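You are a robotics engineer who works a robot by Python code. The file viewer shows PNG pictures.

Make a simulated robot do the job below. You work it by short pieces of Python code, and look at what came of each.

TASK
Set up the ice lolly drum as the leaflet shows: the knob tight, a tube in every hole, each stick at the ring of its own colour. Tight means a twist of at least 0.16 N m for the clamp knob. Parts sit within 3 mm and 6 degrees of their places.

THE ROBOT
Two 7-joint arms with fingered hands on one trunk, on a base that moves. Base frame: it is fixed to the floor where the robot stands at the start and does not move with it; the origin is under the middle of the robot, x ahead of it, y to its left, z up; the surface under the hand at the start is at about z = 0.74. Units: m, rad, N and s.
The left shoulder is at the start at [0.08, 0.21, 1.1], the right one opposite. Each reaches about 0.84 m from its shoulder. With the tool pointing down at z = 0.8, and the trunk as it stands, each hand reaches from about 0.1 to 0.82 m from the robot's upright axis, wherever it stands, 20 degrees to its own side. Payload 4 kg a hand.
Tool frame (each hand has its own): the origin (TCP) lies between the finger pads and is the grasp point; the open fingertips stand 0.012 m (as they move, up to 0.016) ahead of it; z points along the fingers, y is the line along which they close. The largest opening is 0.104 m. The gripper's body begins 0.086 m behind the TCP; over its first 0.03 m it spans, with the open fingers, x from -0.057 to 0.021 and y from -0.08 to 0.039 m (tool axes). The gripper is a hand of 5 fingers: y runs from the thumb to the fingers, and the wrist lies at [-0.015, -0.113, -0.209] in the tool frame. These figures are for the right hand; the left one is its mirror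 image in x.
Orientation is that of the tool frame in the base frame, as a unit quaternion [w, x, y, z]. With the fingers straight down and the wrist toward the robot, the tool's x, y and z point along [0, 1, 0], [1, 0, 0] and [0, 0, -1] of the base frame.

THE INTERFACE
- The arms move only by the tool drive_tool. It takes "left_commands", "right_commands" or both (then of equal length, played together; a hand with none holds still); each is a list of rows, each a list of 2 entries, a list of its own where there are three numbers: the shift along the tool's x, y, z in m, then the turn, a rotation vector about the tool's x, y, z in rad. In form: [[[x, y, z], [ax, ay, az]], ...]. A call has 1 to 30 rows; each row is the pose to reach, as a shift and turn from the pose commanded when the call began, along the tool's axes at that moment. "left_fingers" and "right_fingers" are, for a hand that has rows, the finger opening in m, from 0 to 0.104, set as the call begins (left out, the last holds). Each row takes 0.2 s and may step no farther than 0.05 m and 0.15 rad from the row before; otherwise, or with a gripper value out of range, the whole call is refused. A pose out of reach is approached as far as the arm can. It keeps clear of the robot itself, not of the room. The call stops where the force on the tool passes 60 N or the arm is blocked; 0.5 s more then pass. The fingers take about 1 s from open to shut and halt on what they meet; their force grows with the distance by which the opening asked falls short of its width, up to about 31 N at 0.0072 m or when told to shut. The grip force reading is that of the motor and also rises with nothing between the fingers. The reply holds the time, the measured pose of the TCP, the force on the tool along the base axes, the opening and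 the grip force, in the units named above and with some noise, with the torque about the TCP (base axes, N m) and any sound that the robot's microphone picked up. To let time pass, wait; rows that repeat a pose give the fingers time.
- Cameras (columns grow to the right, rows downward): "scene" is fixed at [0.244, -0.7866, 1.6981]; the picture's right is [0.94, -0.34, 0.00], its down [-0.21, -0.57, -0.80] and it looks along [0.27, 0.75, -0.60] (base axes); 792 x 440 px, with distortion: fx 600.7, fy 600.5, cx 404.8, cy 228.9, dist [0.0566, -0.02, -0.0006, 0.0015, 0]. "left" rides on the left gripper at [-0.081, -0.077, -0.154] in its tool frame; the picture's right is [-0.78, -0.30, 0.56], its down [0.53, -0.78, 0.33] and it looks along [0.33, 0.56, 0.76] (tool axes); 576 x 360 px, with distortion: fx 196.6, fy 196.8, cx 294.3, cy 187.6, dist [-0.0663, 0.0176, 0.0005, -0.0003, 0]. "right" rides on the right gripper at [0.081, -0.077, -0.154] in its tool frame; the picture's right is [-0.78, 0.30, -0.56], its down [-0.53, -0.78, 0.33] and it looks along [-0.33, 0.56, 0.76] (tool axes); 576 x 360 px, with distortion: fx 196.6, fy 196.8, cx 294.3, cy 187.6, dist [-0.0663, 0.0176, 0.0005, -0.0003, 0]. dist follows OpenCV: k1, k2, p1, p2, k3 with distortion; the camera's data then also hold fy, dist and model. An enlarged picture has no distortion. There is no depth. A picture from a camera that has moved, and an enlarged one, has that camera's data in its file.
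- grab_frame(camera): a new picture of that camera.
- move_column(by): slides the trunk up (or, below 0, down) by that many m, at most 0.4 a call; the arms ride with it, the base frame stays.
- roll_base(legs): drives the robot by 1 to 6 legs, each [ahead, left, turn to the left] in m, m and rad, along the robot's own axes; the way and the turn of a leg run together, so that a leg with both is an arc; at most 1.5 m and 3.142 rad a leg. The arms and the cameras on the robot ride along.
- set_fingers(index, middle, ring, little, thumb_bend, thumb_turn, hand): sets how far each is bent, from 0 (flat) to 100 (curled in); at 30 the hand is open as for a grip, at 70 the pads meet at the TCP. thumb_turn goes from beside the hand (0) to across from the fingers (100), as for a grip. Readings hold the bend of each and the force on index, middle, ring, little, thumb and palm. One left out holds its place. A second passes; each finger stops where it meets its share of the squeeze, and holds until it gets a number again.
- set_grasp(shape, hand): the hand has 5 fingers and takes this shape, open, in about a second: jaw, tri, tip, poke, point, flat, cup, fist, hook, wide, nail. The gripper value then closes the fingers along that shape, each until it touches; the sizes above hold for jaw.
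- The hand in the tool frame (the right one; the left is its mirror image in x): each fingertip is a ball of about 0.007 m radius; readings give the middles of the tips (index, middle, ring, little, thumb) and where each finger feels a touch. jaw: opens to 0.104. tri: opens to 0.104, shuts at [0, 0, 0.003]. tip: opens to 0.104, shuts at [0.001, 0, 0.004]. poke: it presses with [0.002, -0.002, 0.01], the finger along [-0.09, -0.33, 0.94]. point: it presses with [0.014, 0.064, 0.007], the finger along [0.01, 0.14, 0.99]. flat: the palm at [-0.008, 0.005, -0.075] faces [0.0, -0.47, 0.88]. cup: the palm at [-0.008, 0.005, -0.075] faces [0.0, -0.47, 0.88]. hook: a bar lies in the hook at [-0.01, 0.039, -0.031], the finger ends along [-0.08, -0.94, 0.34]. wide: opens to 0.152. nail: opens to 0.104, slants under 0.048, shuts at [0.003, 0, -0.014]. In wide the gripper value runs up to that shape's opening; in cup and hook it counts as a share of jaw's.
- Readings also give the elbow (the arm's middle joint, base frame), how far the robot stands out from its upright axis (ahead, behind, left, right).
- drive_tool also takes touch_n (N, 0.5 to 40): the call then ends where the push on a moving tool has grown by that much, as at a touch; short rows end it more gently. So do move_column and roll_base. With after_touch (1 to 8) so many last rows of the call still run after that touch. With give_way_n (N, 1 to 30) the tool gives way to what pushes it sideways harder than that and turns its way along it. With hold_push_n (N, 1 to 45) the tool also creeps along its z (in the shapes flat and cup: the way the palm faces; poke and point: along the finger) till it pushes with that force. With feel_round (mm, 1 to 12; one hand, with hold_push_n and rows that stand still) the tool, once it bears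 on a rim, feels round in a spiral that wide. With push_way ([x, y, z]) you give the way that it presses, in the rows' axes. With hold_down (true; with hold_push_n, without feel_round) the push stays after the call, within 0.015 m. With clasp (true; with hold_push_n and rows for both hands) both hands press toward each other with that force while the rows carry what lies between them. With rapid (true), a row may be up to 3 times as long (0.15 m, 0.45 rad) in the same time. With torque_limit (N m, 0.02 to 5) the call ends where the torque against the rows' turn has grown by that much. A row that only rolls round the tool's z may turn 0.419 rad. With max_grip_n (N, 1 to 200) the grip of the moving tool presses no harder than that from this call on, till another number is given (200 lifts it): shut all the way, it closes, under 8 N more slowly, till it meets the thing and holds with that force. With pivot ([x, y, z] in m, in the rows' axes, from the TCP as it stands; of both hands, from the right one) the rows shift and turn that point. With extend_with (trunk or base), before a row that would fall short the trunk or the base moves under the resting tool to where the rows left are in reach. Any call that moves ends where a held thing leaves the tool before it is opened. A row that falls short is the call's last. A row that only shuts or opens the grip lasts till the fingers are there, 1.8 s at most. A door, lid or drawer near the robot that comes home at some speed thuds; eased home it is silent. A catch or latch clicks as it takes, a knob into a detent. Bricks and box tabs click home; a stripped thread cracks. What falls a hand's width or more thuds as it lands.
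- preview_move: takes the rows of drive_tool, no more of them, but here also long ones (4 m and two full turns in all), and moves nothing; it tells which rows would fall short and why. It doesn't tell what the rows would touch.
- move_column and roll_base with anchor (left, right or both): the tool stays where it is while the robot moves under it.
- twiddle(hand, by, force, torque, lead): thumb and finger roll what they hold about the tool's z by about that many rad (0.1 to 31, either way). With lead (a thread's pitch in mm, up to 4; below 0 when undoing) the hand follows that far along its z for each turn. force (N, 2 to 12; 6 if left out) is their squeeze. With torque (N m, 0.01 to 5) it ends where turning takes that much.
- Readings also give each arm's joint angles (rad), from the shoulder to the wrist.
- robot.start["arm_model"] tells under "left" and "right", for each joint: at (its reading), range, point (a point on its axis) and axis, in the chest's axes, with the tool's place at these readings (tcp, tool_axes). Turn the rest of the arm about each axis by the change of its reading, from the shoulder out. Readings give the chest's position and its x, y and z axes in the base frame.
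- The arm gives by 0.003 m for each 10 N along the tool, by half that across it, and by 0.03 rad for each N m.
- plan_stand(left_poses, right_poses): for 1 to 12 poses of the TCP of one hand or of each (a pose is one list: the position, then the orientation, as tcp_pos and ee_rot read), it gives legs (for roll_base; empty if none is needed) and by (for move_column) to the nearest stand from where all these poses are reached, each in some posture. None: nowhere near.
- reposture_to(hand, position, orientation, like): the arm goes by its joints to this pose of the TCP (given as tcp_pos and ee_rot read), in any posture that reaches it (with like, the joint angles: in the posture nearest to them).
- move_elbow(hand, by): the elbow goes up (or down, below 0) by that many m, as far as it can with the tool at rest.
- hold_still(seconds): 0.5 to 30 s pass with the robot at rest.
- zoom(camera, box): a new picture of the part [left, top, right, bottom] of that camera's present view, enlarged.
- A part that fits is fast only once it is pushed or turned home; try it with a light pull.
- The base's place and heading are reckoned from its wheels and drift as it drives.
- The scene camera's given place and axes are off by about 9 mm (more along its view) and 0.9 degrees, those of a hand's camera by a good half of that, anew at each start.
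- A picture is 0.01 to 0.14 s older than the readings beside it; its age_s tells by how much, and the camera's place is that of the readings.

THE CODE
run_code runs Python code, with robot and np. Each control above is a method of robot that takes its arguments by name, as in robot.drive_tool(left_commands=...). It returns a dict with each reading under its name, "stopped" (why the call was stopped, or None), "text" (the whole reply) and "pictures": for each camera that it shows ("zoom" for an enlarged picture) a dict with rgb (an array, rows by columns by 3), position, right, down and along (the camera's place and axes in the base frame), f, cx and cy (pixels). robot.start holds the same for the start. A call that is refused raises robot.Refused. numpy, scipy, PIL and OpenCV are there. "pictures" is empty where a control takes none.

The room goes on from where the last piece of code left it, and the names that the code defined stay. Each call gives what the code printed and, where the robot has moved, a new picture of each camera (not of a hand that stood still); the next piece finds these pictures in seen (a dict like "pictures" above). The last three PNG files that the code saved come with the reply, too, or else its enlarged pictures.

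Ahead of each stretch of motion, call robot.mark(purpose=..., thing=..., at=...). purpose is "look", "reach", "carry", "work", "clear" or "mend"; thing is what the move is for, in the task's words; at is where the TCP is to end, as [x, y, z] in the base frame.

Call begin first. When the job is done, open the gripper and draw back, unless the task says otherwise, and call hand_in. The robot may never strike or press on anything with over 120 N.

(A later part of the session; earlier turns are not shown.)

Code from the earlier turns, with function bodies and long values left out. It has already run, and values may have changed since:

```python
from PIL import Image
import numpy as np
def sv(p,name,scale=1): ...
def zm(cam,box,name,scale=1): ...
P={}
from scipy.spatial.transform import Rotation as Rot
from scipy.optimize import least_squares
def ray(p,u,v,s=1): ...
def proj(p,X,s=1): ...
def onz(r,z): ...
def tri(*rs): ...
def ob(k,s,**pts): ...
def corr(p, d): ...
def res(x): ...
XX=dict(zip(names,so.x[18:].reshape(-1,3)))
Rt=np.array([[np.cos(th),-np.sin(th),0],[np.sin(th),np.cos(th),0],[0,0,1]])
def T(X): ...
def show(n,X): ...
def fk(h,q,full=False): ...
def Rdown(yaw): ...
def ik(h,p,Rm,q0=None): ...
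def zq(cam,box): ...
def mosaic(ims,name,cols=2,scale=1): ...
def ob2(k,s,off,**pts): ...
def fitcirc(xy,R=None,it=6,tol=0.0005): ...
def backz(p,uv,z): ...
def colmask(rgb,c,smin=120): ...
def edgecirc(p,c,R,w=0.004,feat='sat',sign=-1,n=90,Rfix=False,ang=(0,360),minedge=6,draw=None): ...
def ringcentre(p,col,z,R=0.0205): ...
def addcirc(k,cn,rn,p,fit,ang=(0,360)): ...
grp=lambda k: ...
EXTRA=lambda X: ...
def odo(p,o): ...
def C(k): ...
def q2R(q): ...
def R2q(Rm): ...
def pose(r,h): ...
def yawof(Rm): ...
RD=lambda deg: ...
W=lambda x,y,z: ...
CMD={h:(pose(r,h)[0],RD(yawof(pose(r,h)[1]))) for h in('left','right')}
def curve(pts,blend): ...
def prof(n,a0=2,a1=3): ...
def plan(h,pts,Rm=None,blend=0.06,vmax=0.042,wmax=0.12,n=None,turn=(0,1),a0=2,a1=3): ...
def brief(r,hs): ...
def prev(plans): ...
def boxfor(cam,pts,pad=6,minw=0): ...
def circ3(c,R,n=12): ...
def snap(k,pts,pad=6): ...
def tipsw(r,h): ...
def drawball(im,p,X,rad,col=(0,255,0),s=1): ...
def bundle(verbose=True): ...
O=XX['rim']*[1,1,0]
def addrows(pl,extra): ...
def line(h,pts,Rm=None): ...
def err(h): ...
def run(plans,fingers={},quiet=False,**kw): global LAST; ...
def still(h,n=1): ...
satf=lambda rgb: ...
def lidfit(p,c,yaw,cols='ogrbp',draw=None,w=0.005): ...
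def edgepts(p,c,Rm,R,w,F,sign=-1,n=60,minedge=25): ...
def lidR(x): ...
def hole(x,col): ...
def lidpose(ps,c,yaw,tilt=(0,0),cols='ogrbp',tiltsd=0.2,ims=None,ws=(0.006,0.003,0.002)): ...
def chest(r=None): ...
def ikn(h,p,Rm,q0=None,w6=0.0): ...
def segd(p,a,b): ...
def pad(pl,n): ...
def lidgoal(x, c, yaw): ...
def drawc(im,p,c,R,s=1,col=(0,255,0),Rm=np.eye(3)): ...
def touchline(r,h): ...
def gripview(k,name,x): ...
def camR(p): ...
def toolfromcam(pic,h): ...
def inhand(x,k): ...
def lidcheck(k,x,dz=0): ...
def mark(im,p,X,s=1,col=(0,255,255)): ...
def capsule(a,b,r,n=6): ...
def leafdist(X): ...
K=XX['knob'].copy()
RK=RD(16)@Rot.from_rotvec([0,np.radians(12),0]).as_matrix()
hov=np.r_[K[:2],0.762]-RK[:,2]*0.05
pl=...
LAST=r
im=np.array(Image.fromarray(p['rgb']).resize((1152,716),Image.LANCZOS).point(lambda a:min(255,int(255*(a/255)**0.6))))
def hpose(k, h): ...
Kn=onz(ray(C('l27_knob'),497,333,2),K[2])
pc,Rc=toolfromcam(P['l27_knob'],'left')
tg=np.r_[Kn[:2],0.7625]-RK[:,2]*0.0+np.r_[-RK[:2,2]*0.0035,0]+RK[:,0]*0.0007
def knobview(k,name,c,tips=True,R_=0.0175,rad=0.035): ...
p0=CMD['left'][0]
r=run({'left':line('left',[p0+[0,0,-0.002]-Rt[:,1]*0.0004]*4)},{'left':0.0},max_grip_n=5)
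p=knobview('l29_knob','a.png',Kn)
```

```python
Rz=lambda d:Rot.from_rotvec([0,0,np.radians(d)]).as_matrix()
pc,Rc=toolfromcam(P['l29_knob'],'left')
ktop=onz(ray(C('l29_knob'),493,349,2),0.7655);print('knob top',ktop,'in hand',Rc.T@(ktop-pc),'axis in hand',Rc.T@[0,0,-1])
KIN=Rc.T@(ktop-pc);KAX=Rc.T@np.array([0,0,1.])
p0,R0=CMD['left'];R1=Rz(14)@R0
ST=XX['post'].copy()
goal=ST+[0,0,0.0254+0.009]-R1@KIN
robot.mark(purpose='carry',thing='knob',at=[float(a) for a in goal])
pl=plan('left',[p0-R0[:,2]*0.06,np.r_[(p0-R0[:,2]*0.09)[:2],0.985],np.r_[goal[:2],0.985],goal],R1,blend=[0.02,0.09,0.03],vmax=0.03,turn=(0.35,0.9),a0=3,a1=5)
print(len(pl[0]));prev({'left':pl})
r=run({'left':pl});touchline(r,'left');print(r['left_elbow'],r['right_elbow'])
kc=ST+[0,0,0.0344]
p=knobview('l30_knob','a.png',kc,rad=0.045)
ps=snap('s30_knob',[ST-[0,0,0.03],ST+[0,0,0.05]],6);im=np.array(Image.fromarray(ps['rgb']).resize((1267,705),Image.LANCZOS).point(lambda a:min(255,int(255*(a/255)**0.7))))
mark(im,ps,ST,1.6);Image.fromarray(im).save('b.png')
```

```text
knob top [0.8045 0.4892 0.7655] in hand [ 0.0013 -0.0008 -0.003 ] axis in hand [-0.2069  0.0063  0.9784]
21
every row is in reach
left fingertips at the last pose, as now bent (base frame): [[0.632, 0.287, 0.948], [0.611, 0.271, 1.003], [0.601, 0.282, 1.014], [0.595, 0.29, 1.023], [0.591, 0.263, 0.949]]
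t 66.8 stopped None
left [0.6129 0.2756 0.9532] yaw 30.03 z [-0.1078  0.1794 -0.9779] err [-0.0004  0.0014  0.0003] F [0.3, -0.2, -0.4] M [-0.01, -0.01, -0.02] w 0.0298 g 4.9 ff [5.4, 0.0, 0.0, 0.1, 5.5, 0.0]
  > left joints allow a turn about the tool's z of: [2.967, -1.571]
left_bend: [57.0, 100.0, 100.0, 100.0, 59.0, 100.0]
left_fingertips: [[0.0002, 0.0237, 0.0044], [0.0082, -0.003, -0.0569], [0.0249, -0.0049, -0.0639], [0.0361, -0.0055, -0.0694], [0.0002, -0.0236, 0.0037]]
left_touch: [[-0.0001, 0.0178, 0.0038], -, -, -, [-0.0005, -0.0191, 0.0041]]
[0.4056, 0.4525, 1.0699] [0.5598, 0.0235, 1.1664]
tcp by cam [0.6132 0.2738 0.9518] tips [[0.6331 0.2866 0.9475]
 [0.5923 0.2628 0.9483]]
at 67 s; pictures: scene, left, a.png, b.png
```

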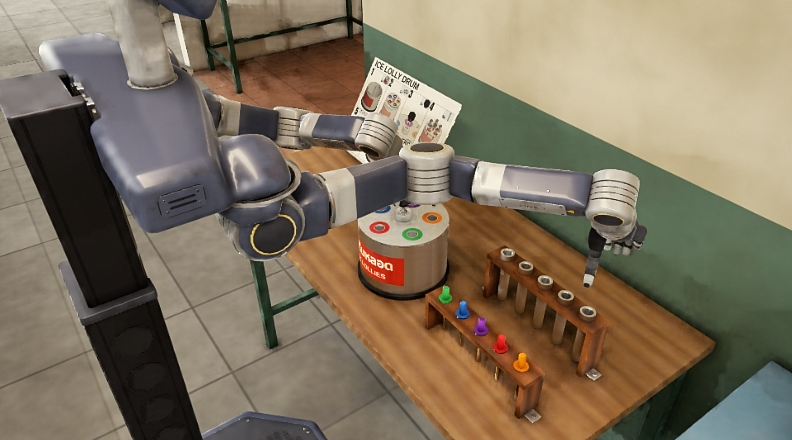

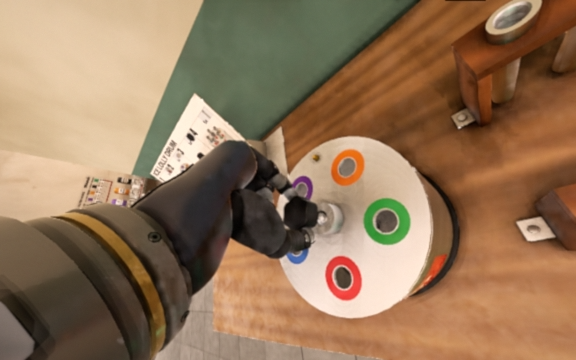

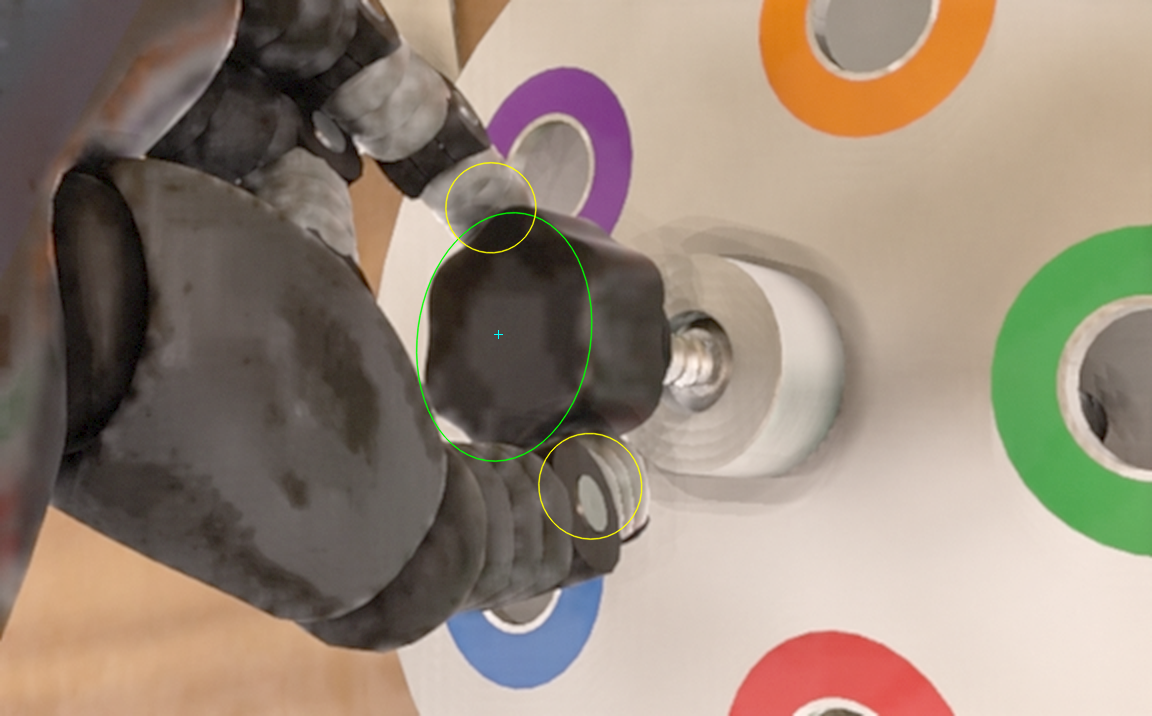

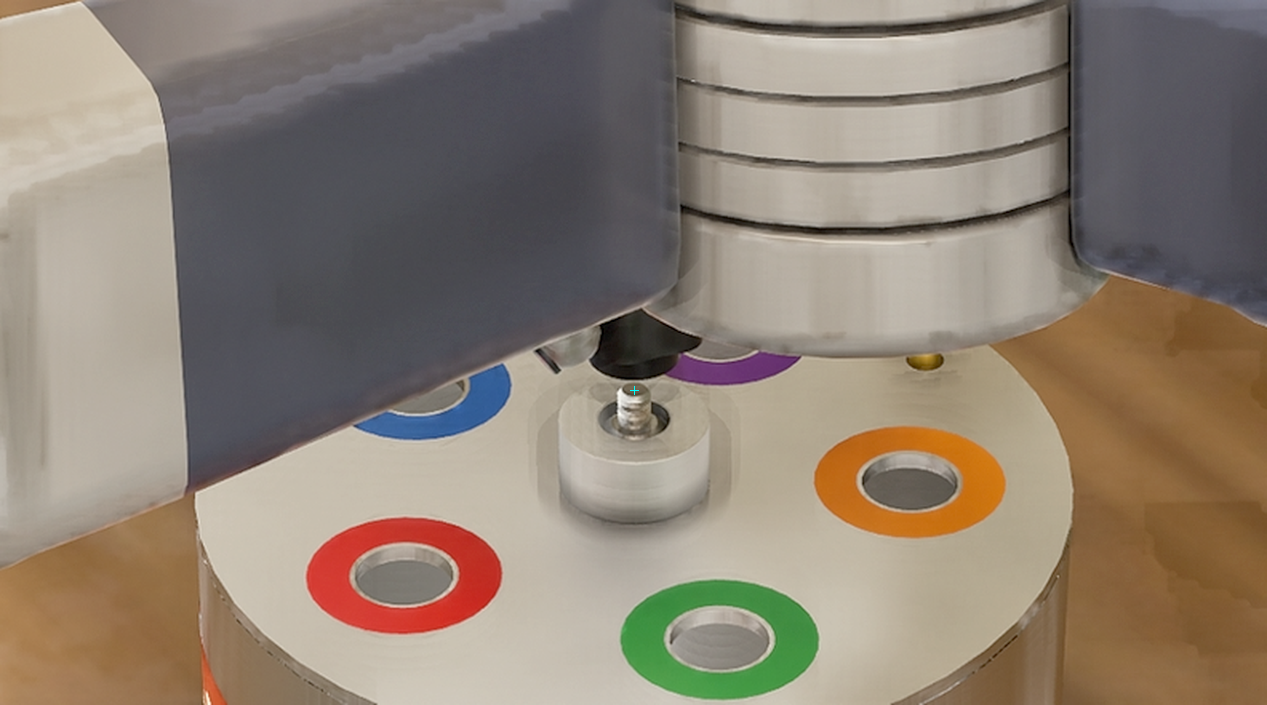

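```python
ims=[]
p=snap('l30_lid',circ3(np.r_[O[:2],0.895],0.095));xl=lidpose([p],np.r_[O[:2],0.8953],16)
ps=snap('s30_lid',circ3(np.r_[O[:2],0.895],0.1),2);xs=lidpose([ps],np.r_[O[:2],0.8953],16,cols='gro',tiltsd=0.0005)
xj=lidpose([p,ps],np.r_[O[:2],0.8953],16,tiltsd=0.0005)
ps=snap('s30_k2',[ST-[0,0,0.015],ST+[0,0,0.025]],2);im=np.array(Image.fromarray(ps['rgb']).resize((1267,705),Image.LANCZOS).point(lambda a:min(255,int(255*(a/255)**0.6))))
mark(im,ps,ST,1.6);drawc(im,ps,ST+[0,0,0.009],0.0105,1.6);drawc(im,ps,np.r_[O[:2],0.9128],0.0178,1.6);Image.fromarray(im).save('b.png')
p=snap('l30_k2',[ST-[0,0,0.02],ST+[0,0,0.04]],16);im=np.array(Image.fromarray(p['rgb']).resize((1152,716),Image.LANCZOS).point(lambda a:min(255,int(255*(a/255)**0.6))))
mark(im,p,ST,2);drawc(im,p,np.r_[O[:2],0.9128],0.0178,2);drawc(im,p,np.r_[O[:2],0.9128],0.0083,2);Image.fromarray(im).save('a.png')
```

```text
lid [0.6129 0.2751 0.8934] yaw 16.01 tilt [0.2156 0.0093] med res mm 0.146 [('o', 60), ('g', 60), ('r', 60), ('b', 23)]
lid [0.6111 0.2718 0.8977] yaw 16.08 tilt [0.0017 0.3348] med res mm 0.231 [('g', 60), ('r', 60), ('o', 60)]
lid [0.6124 0.2744 0.8954] yaw 16.05 tilt [-0.0008  0.2646] med res mm 0.322 [('o', 60), ('g', 60), ('r', 60), ('o', 60), ('g', 60), ('r', 60), ('b', 26)]
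at 67 s; pictures: b.png, a.png
```

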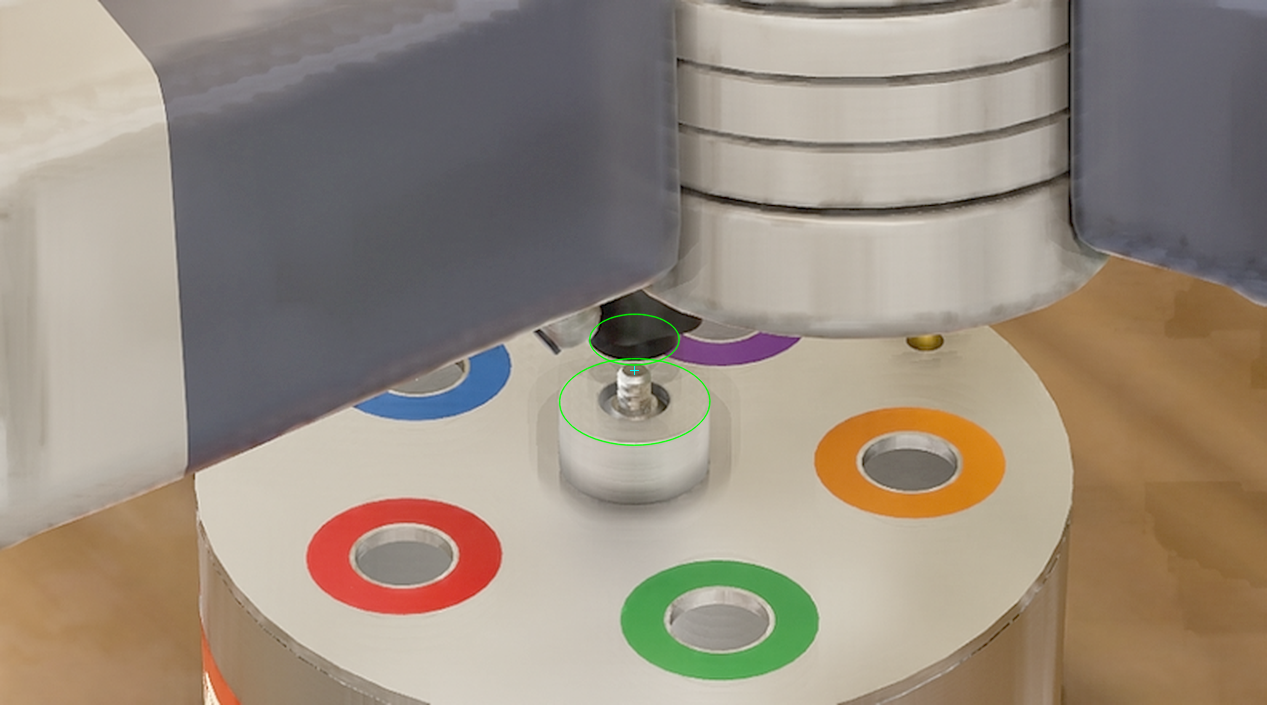

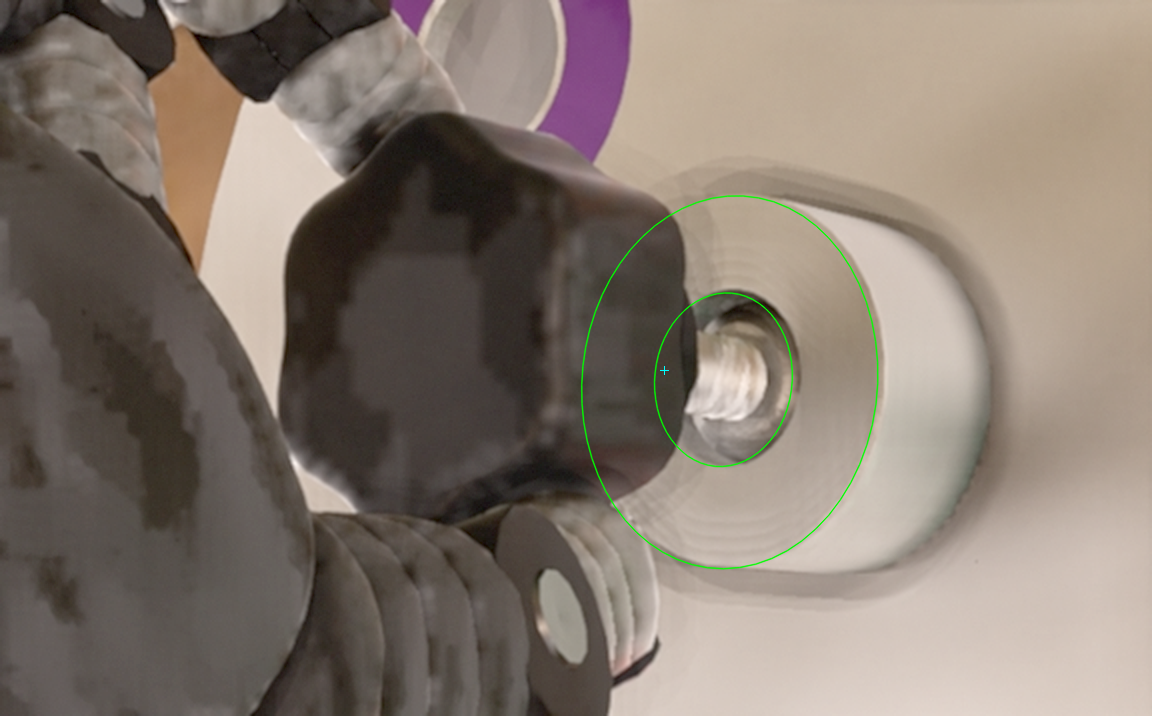

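```python
def knobres(p,uv,s,c,tilt,th0,sh):
    R0_,amp,hh,Rn,Ht,fil=sh
    Rm=Rot.from_rotvec([tilt[0],tilt[1],0]).as_matrix()
    zs=np.r_[-np.linspace(0,hh,33),-np.linspace(hh,Ht,8)];out=[]
    edge=np.minimum(-zs[:33],hh+zs[:33]);cut=np.where(edge<fil,fil-np.sqrt(np.clip(fil**2-(fil-edge)**2,0,None)),0)
    for u,v in uv:
        o,d=ray(p,u,v,s);o=Rm.T@(o-c);d=Rm.T@d
        X=o+d*((zs-o[2])/d[2])[:,None];rho=np.hypot(X[:,0],X[:,1]);a=np.arctan2(X[:,1],X[:,0])
        Rr=np.r_[R0_+amp*np.cos(6*(a[:33]-th0))-cut,np.full(8,Rn)]
        out.append((rho-Rr).min())
    return np.array(out)
uv30=[(345,178),(320,197),(297,225),(286,265),(285,320),(280,380),(280,420),(292,455),(320,480),(350,500),(390,135),(415,116),(445,112),(470,118),(510,128),(550,134),(580,152),(610,177),(650,197),(675,220),(685,255),(686,290),(694,320),(697,360),(692,395),(683,425),(675,455),(650,478),(620,497)]
uv27=[(507,149),(480,158),(450,183),(415,210),(385,235),(373,275),(373,330),(368,395),(378,428),(400,448),(432,468),(465,503),(500,517),(550,517),(590,516),(620,498),(660,472),(695,450),(712,415),(715,380),(718,345),(715,300),(711,250),(690,222),(650,203),(620,180),(590,162),(550,155)]
uvs=[(590,238),(640,232),(690,227),(720,238),(750,262),(785,285),(792,305),(789,370),(775,405),(755,440),(722,466),(705,480),(560,248),(543,275),(525,300),(522,340)]
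def f(x):
    sh=x[:6];return np.r_[knobres(C('l27_knob'),uv27,2,x[6:9],(0,0),x[9],sh),knobres(C('s_knob'),uvs,1.6,x[6:9]+[x[10],x[11],0],(0,0),x[9],sh)]/0.0002
s=least_squares(lambda x:np.r_[f(x),(x[8]-0.7659)/0.001,(x[4]-0.0254)/0.001,(x[3]-0.0105)/0.0003],np.r_[0.0172,0.0012,0.016,0.0105,0.0254,0.0015,Kn,np.radians(46),0,0],x_scale=0.001,loss='soft_l1');print(s.x,np.degrees(s.x[9]),np.sqrt(np.mean(s.fun**2)));KSH=s.x[:6]
def fixcam(p,xm,ref):
    dR=Rz(np.degrees(ref[3]-xm[3]));q=dict(p);q['position']=ref[:3]+dR@(p['position']-xm[:3])
    for a in('right','down','along'):q[a]=dR@p[a]
    return q
LID=np.r_[O[:2],0.8953,np.radians(16.03),0,0]
pl_=fixcam(C('l30_k2'),xl,LID)
uvsn=[(592,342),(603,353),(620,358),(640,359),(660,356),(675,347),(700,324)]
def g(x):return np.r_[knobres(pl_,uv30,2,x[:3],x[3:5],x[5],KSH)/0.0002,knobres(C('s30_k2'),uvsn,1.6,x[:3],x[3:5],x[5],KSH)/0.0003]
s=least_squares(g,np.r_[kc,0,0,np.radians(60)],x_scale=0.001,loss='soft_l1');xk=s.x;print(xk[:3],np.degrees(xk[3:]),np.sqrt(np.mean(s.fun**2)))
kb=xk[:3]-Rot.from_rotvec([xk[3],xk[4],0]).as_matrix()[:,2]*KSH[4];print('bottom - stud',kb-ST)
cov=np.linalg.inv(s.jac.T@s.jac);print(np.sqrt(np.diag(cov)))
```

```text
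[ 0.0178  0.001   0.0169  0.0106  0.0257  0.0022  0.8062  0.4883  0.7658  0.8144 -0.0013 -0.0014] 46.66331503537369 0.9713073499110391
[0.612  0.274  0.9572] [ 0.2625 -1.5637 60.627 ] 1.3662439842626646
bottom - stud [ 0.0004 -0.0002  0.0098]
[0.0002 0.0003 0.0004 0.0111 0.013  0.0138]
at 67 s; pictures: none, as the robot has not moved
```

```python
p0,R0=CMD['left'];dR=Rot.from_rotvec([0,np.radians(1.0),0]).as_matrix()
pb=p0+(kb-toolfromcam(P['l30_k2'],'left')[0])
p1=pb+dR@(p0-pb)+[-0.0004,0.0002,0]
robot.mark(purpose='carry',thing='knob',at=[float(a) for a in p1-[0,0,0.012]])
r=run({'left':plan('left',[p1-[0,0,0.003],p1-[0,0,0.016]],dR@R0,blend=0.002,vmax=0.0025,turn=(0,0.3),a0=0,a1=0)},touch_n=2.5);touchline(r,'left')
def knobpics(n,xk,dz=0):
    p=snap('l%d_lid'%n,circ3(LID[:3],0.095));xl=lidpose([p],LID[:3],16)
    p=fixcam(snap('l%d_k2'%n,[ST-[0,0,0.02],ST+[0,0,0.03]],16),xl,LID);im=np.array(Image.fromarray(p['rgb']).resize((1152,716),Image.LANCZOS).point(lambda a:min(255,int(255*(a/255)**0.6))))
    c=xk[:3]+[0,0,dz];drawc(im,p,c-[0,0,KSH[4]],KSH[3],2);drawc(im,p,c,0.0165,2);Image.fromarray(im).save('a.png')
    ps=snap('s%d_k2'%n,[ST-[0,0,0.015],ST+[0,0,0.025]],2);im=np.array(Image.fromarray(ps['rgb']).crop((296,120,496,300)).resize((1000,900),Image.LANCZOS).point(lambda a:min(255,int(255*(a/255)**0.6))))
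    q=dict(ps);q['cx']-=296;q['cy']-=120
    drawc(im,q,c-[0,0,KSH[4]],KSH[3],5);Image.fromarray(im).save('b.png');return p,ps
pk,ps=knobpics(31,np.r_[ST+[0,0,KSH[4]]],0)
```

```text
t 69.0 stopped stopped in row 7 (left hand): the force on the tool changed by as much as was asked; the commanded pose now lies on the row's line, as far along as the tool got
left [0.613  0.2742 0.9399] yaw 30.12 z [-0.123   0.1766 -0.9766] err [0. 0. 0.] F [0.8, -0.5, 0.0] M [0.02, -0.06, 0.0] w 0.029 g 5.2 ff [5.3, 0.1, 0.0, 0.1, 5.5, 0.0]
  > left joints allow a turn about the tool's z of: [2.967, -1.571]
  > stopped in row 7 (left hand): the force on the tool changed by as much as was asked; the commanded pose now lies on the row's line, as far along as the tool got
left_bend: [57.0, 100.0, 100.0, 100.0, 58.0, 100.0]
left_fingertips: [[0.0003, 0.0225, 0.0046], [0.0082, -0.003, -0.0569], [0.0249, -0.0049, -0.0639], [0.0361, -0.0055, -0.0694], [-0.0002, -0.0243, 0.0031]]
left_touch: [[0.0002, 0.0177, 0.005], -, -, -, [-0.0005, -0.019, 0.0038]]
lid [0.6125 0.2749 0.8939] yaw 16.19 tilt [ 0.3386 -0.0056] med res mm 0.129 [('o', 60), ('g', 59), ('r', 60)]
at 69 s; pictures: scene, left, a.png, b.png
```

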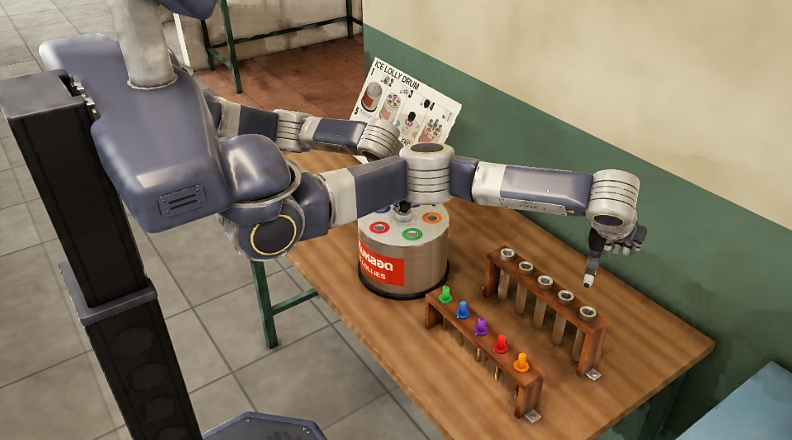

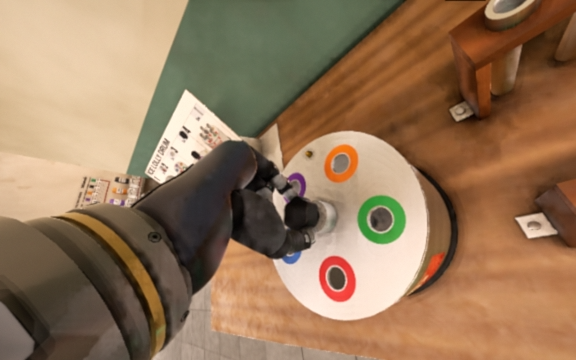

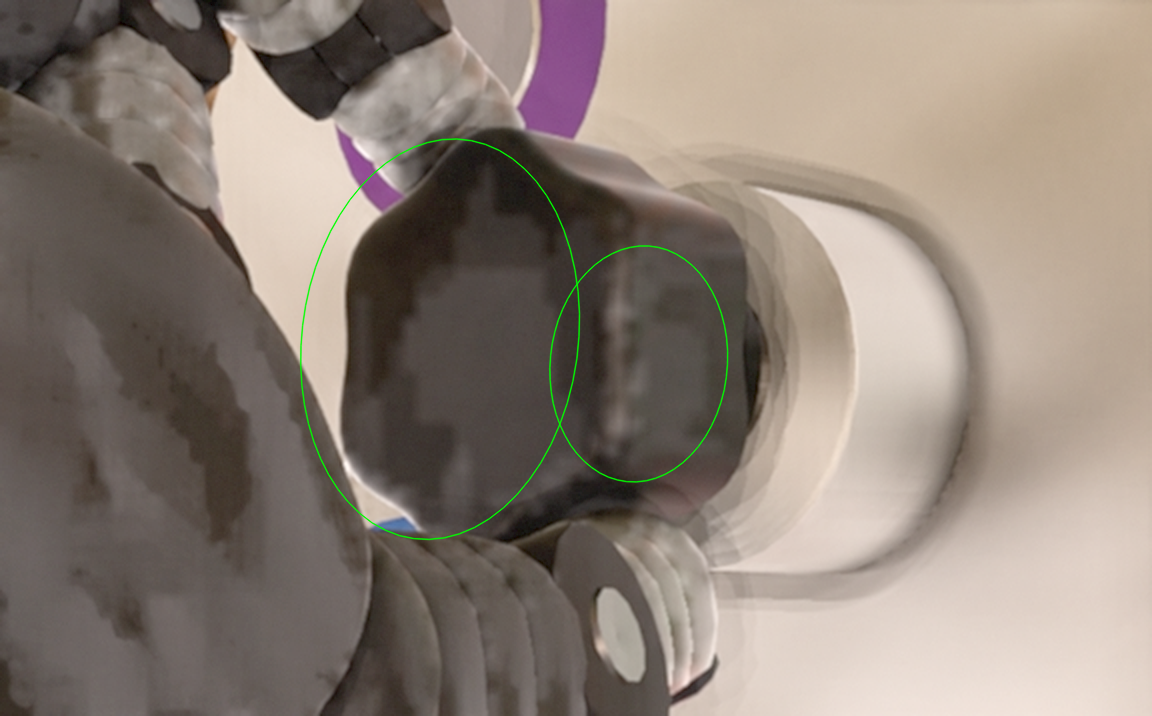

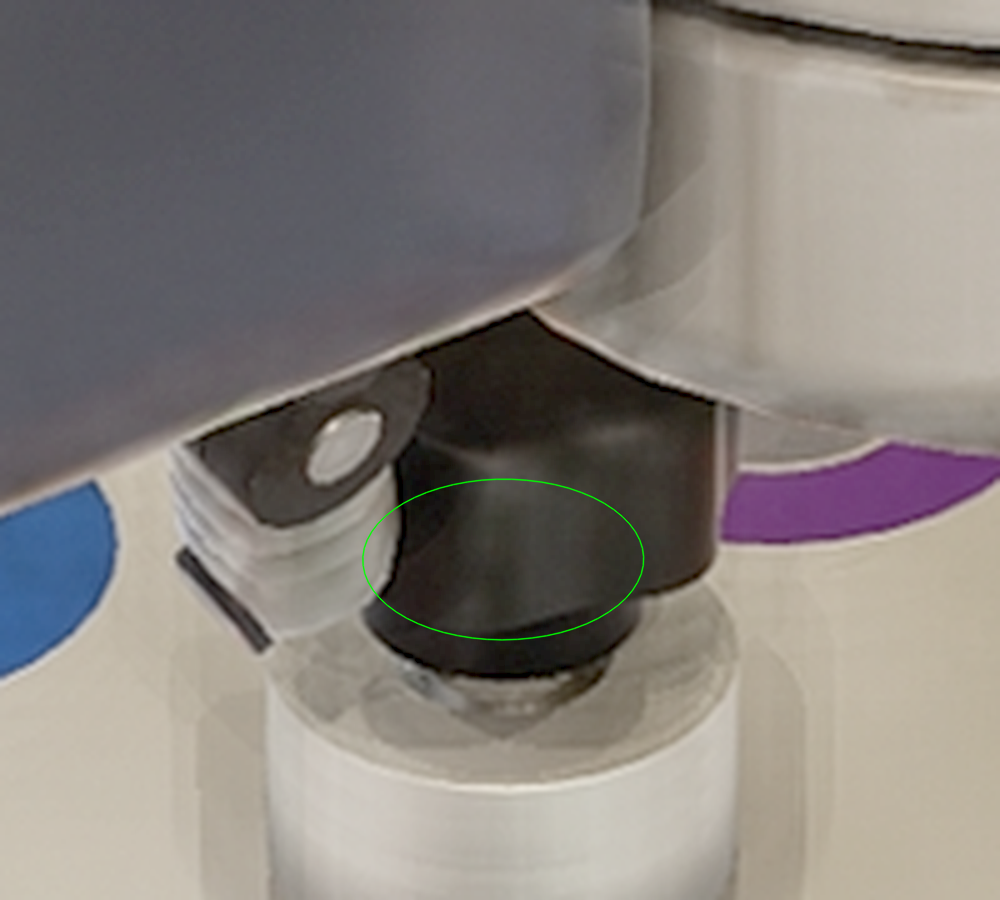

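```python
CMD['left']=pose(LAST,'left')
def arc(h,piv_tool,deg,step=7.5,dz=0,ease=True):
    p0,R0=CMD[h];c=p0+R0@np.array(piv_tool);n=int(np.ceil(abs(deg)/step))+(2 if ease else 0);f=prof(n,1,2) if ease else np.arange(1,n+1)/n
    rows=[]
    for g in f:
        dR=Rz(deg*g);p=c+dR@(p0-c)+[0,0,dz*g];Rm=dR@R0
        rows.append([[float(a) for a in R0.T@(p-p0)],[float(a) for a in Rot.from_matrix(R0.T@Rm).as_rotvec()]])
    return rows,(p,Rm)
pl=arc('left',[-0.0002,-0.0007,0.0044],-80)
prev({'left':pl})
robot.mark(purpose='work',thing='knob',at=[float(a) for a in pl[1][0]])
way=[float(a) for a in CMD['left'][1].T@[0,0,-1]]
r=run({'left':pl},hold_push_n=2.5,push_way=way,max_grip_n=6);touchline(r,'left');print(r['left_elbow'])
pk,ps=knobpics(32,np.r_[ST+[0,0,KSH[4]]],-0.0036)
```

```text
every row is in reach
left fingertips at the last pose, as now bent (base frame): [[0.626, 0.258, 0.934], [0.607, 0.273, 0.995], [0.617, 0.284, 1.006], [0.624, 0.291, 1.013], [0.596, 0.294, 0.936]]
t 72.0 stopped None
left [0.6121 0.2746 0.9368] yaw -49.77 z [ 0.1565  0.1565 -0.9752] err [0. 0. 0.] F [-0.4, -0.5, 2.4] M [-0.07, -0.04, 0.01] w 0.0318 g 5.9 ff [6.5, 0.1, 0.1, 0.0, 6.0, 0.0]
  > left joints allow a turn about the tool's z of: [2.967, -4.014]
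left_bend: [57.0, 100.0, 100.0, 100.0, 57.0, 100.0]
left_fingertips: [[-0.0002, 0.0233, 0.0041], [0.0078, -0.0028, -0.0592], [0.0249, -0.0034, -0.0652], [0.0374, -0.0058, -0.0702], [-0.0003, -0.0247, 0.0032]]
left_touch: [[0.0013, 0.0181, 0.0049], -, -, -, [0.0, -0.0178, 0.0028]]
[0.3223, 0.5516, 1.0592]
lid [0.6129 0.2744 0.8942] yaw 15.96 tilt [-0.3326  0.4584] med res mm 0.091 [('g', 29), ('r', 60), ('b', 60)]
at 72 s; pictures: scene, left, a.png, b.png
```

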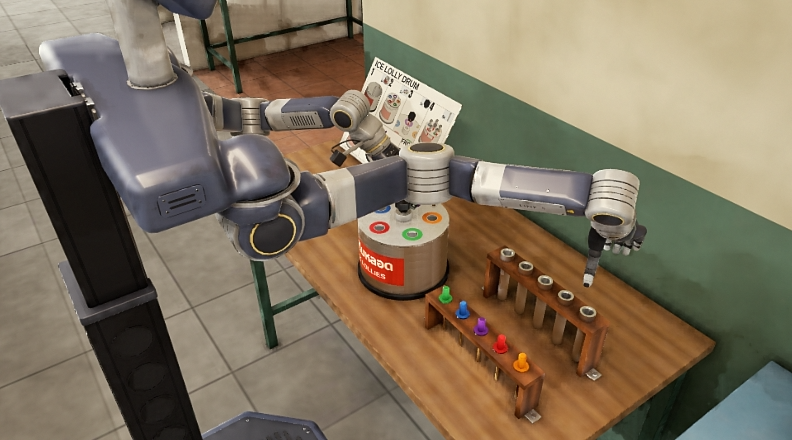

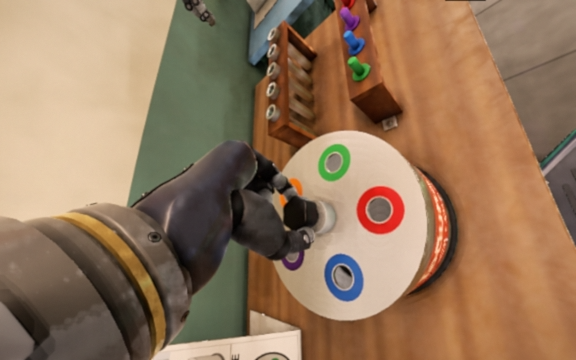

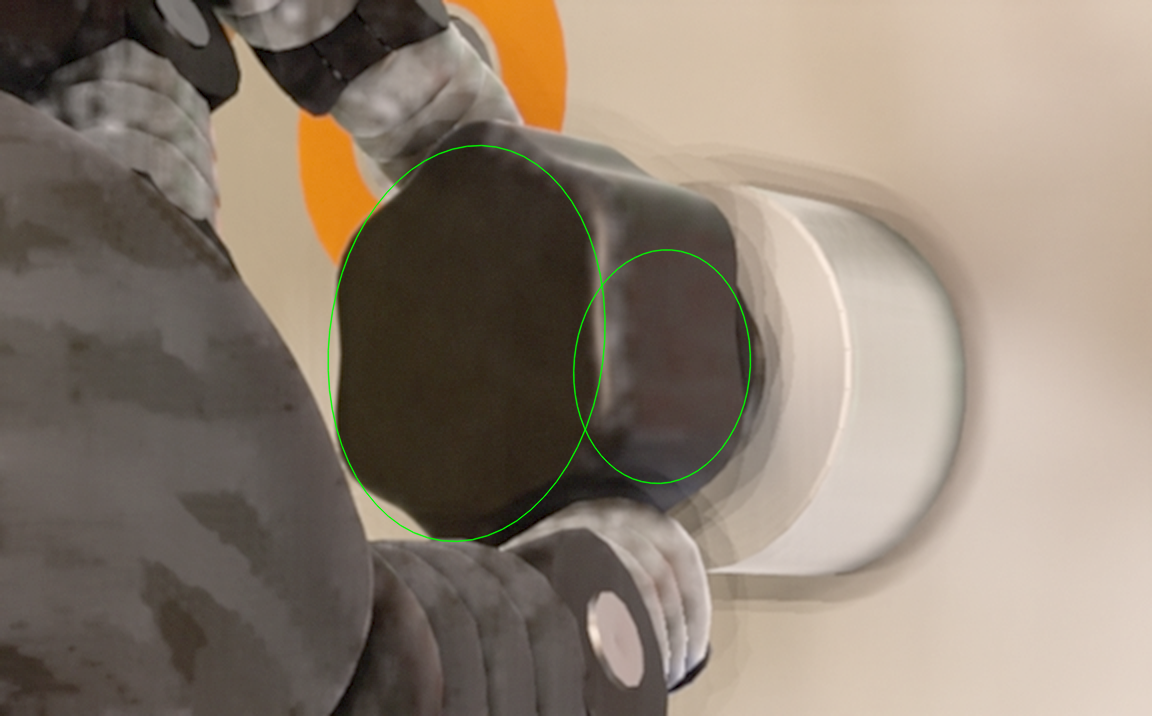

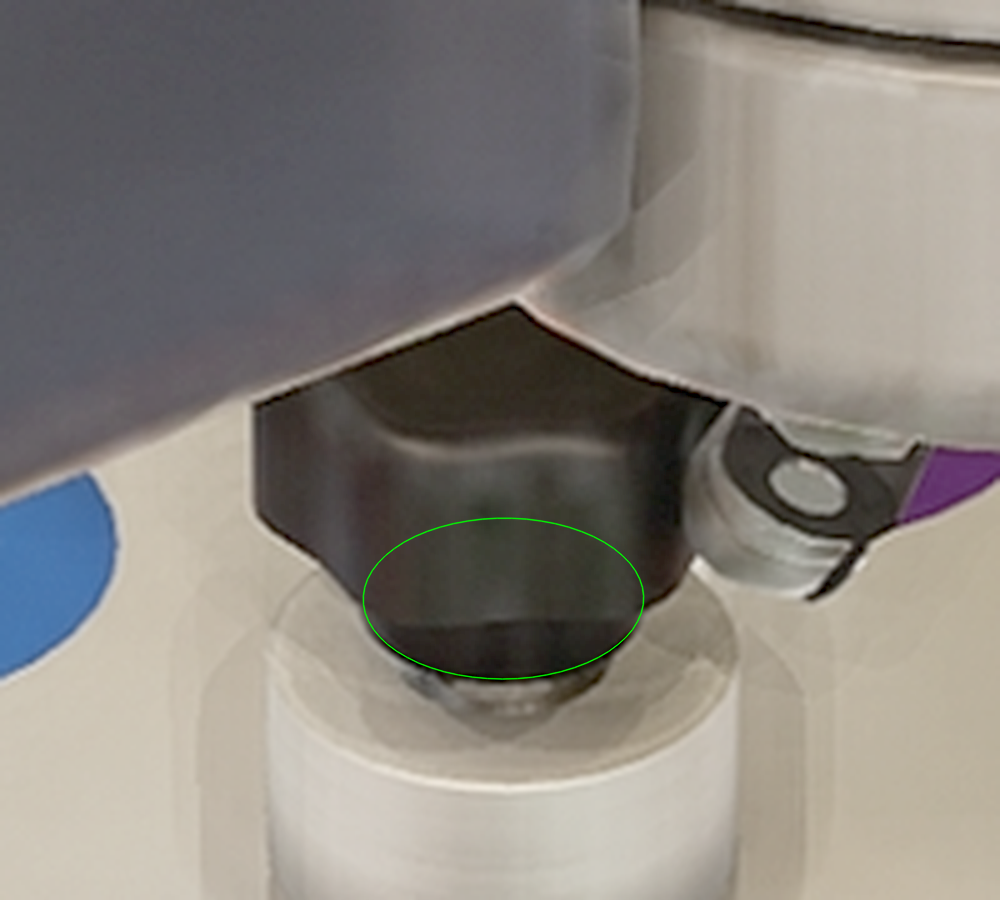

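```python
CMD['left']=pose(LAST,'left')
p0,R0=CMD['left']
pc,_=toolfromcam(P['l32_k2'],'left');xl=lidpose([C('l32_lid')],LID[:3],16);pc=pc+(LID[:3]-xl[:3]);print('tcp by lid',pc,'read',p0)
R1=RD(-8);tg=np.r_[ST[:2],0.9393]+R1@np.array([0,0.0006,0])
pl=plan('left',[p0+(tg-pc)*0.5+(tg-p0)*0.5],R1,wmax=0.13)
pl=(still('left')[0]+pl[0],pl[1])
robot.mark(purpose='work',thing='knob',at=[float(a) for a in tg])
r=run({'left':pl},{'left':0.05},max_grip_n=200);touchline(r,'left')
pk,ps=knobpics(33,np.r_[ST+[0,0,KSH[4]]],-0.0041)
def tcpbylid(n,h='left'):
    k='%s%d_lid'%(h[0],n);pc,_=toolfromcam(P[k],h);xl=lidpose([C(k)],LID[:3],16);return pc+(LID[:3]-xl[:3])
print(tcpbylid(33),tg)
```

```text
lid [0.6129 0.2744 0.8942] yaw 15.96 tilt [-0.3326  0.4584] med res mm 0.091 [('g', 29), ('r', 60), ('b', 60)]
tcp by lid [0.6108 0.2735 0.9398] read [0.6121 0.2746 0.9368]
t 75.2 stopped None
left [0.6122 0.2748 0.9371] yaw -7.87 z [-0.0089 -0.0051 -0.9999] err [-0.0013  0.     -0.0007] F [0.4, 0.4, -0.2] M [-0.03, 0.02, 0.01] w 0.0502 g 0.0 ff [0.0, 0.0, 0.0, 0.1, 0.1, 0.1]
  > left joints allow a turn about the tool's z of: [3.316, -2.443]
left_bend: [50.0, 93.0, 95.0, 96.0, 50.0, 100.0]
left_fingertips: [[-0.0009, 0.0316, 0.0041], [0.0084, -0.0029, -0.0477], [0.0252, -0.0066, -0.0548], [0.0369, -0.0081, -0.0618], [0.0006, -0.0329, 0.0032]]
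lid [0.6132 0.2766 0.8943] yaw 16.04 tilt [-0.2454  0.0163] med res mm 0.122 [('o', 57), ('g', 56), ('r', 60), ('b', 46)]
lid [0.6132 0.2766 0.8943] yaw 16.04 tilt [-0.2454  0.0163] med res mm 0.122 [('o', 57), ('g', 56), ('r', 60), ('b', 46)]
[0.612  0.2736 0.9393] [0.6129 0.2743 0.9393]
at 75 s; pictures: scene, left, a.png, b.png
```

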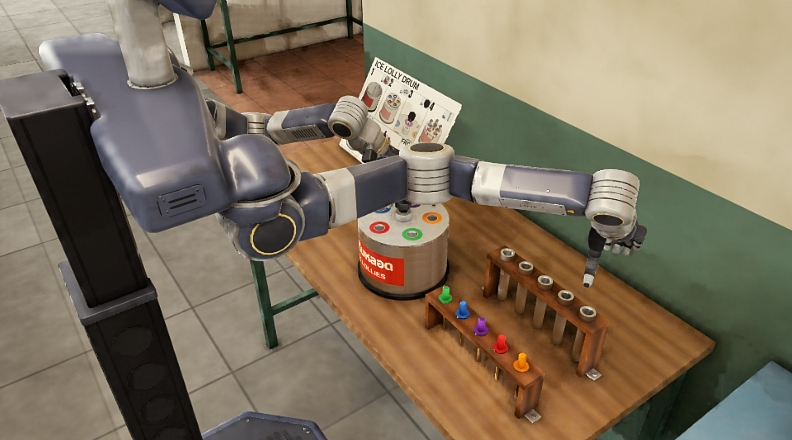

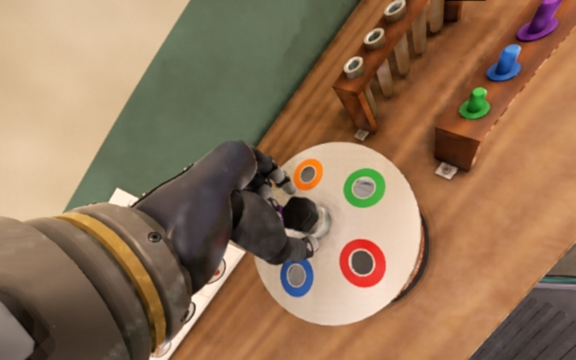

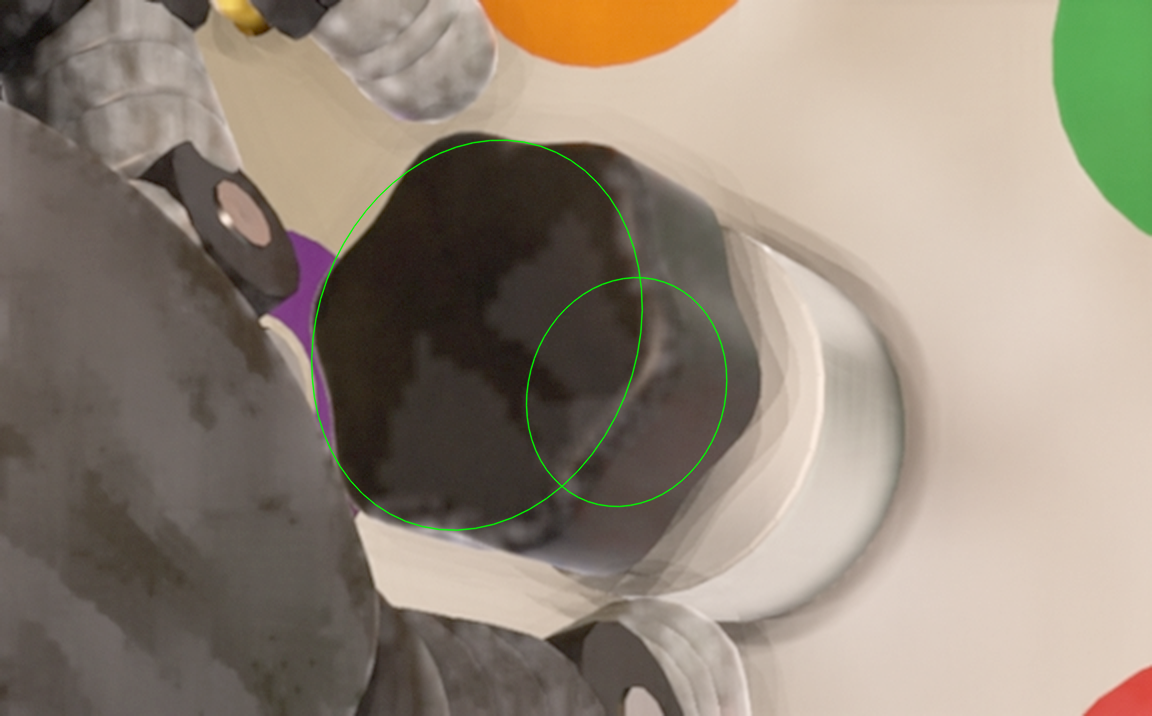

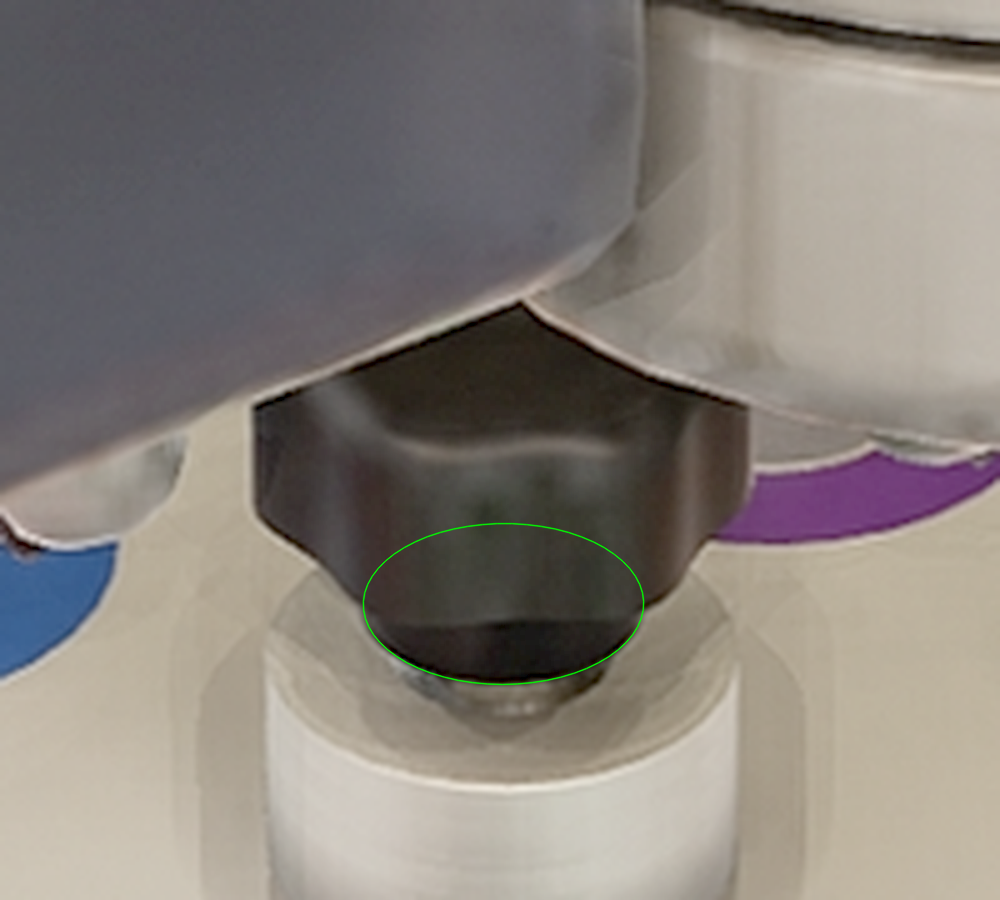

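```python
r=robot.twiddle(hand='left',by=6.28,force=6,torque=0.22,lead=1.5);LAST=r;brief(r,['left']);touchline(r,'left')
CMD['left']=pose(LAST,'left')
pk,ps=knobpics(34,np.r_[ST+[0,0,KSH[4]]],-0.0041)
```

```text
t 101.9 stopped None
left [0.6125 0.2745 0.9369] yaw -7.95 z [-0.0089 -0.0051 -0.9999] err [-0.001  -0.0003 -0.0009] F [-0.4, -0.2, 0.3] M [0.02, -0.06, -0.02] w 0.04 g 0.2 ff [0.0, 0.0, 0.0, 0.0, 0.0, 0.0]
  > fingers rolled: 6.248
  > strokes: 12
left_bend: [54.0, 95.0, 97.0, 98.0, 54.0, 100.0]
left_fingertips: [[-0.0003, 0.0269, 0.003], [0.0078, -0.0046, -0.05], [0.0254, -0.0076, -0.0577], [0.0357, -0.0068, -0.0653], [-0.0004, -0.0294, 0.0031]]
lid [0.6127 0.2756 0.8951] yaw 15.97 tilt [-0.2888  0.0917] med res mm 0.120 [('o', 57), ('g', 56), ('r', 60), ('b', 55)]
at 102 s; pictures: scene, left, a.png, b.png
```

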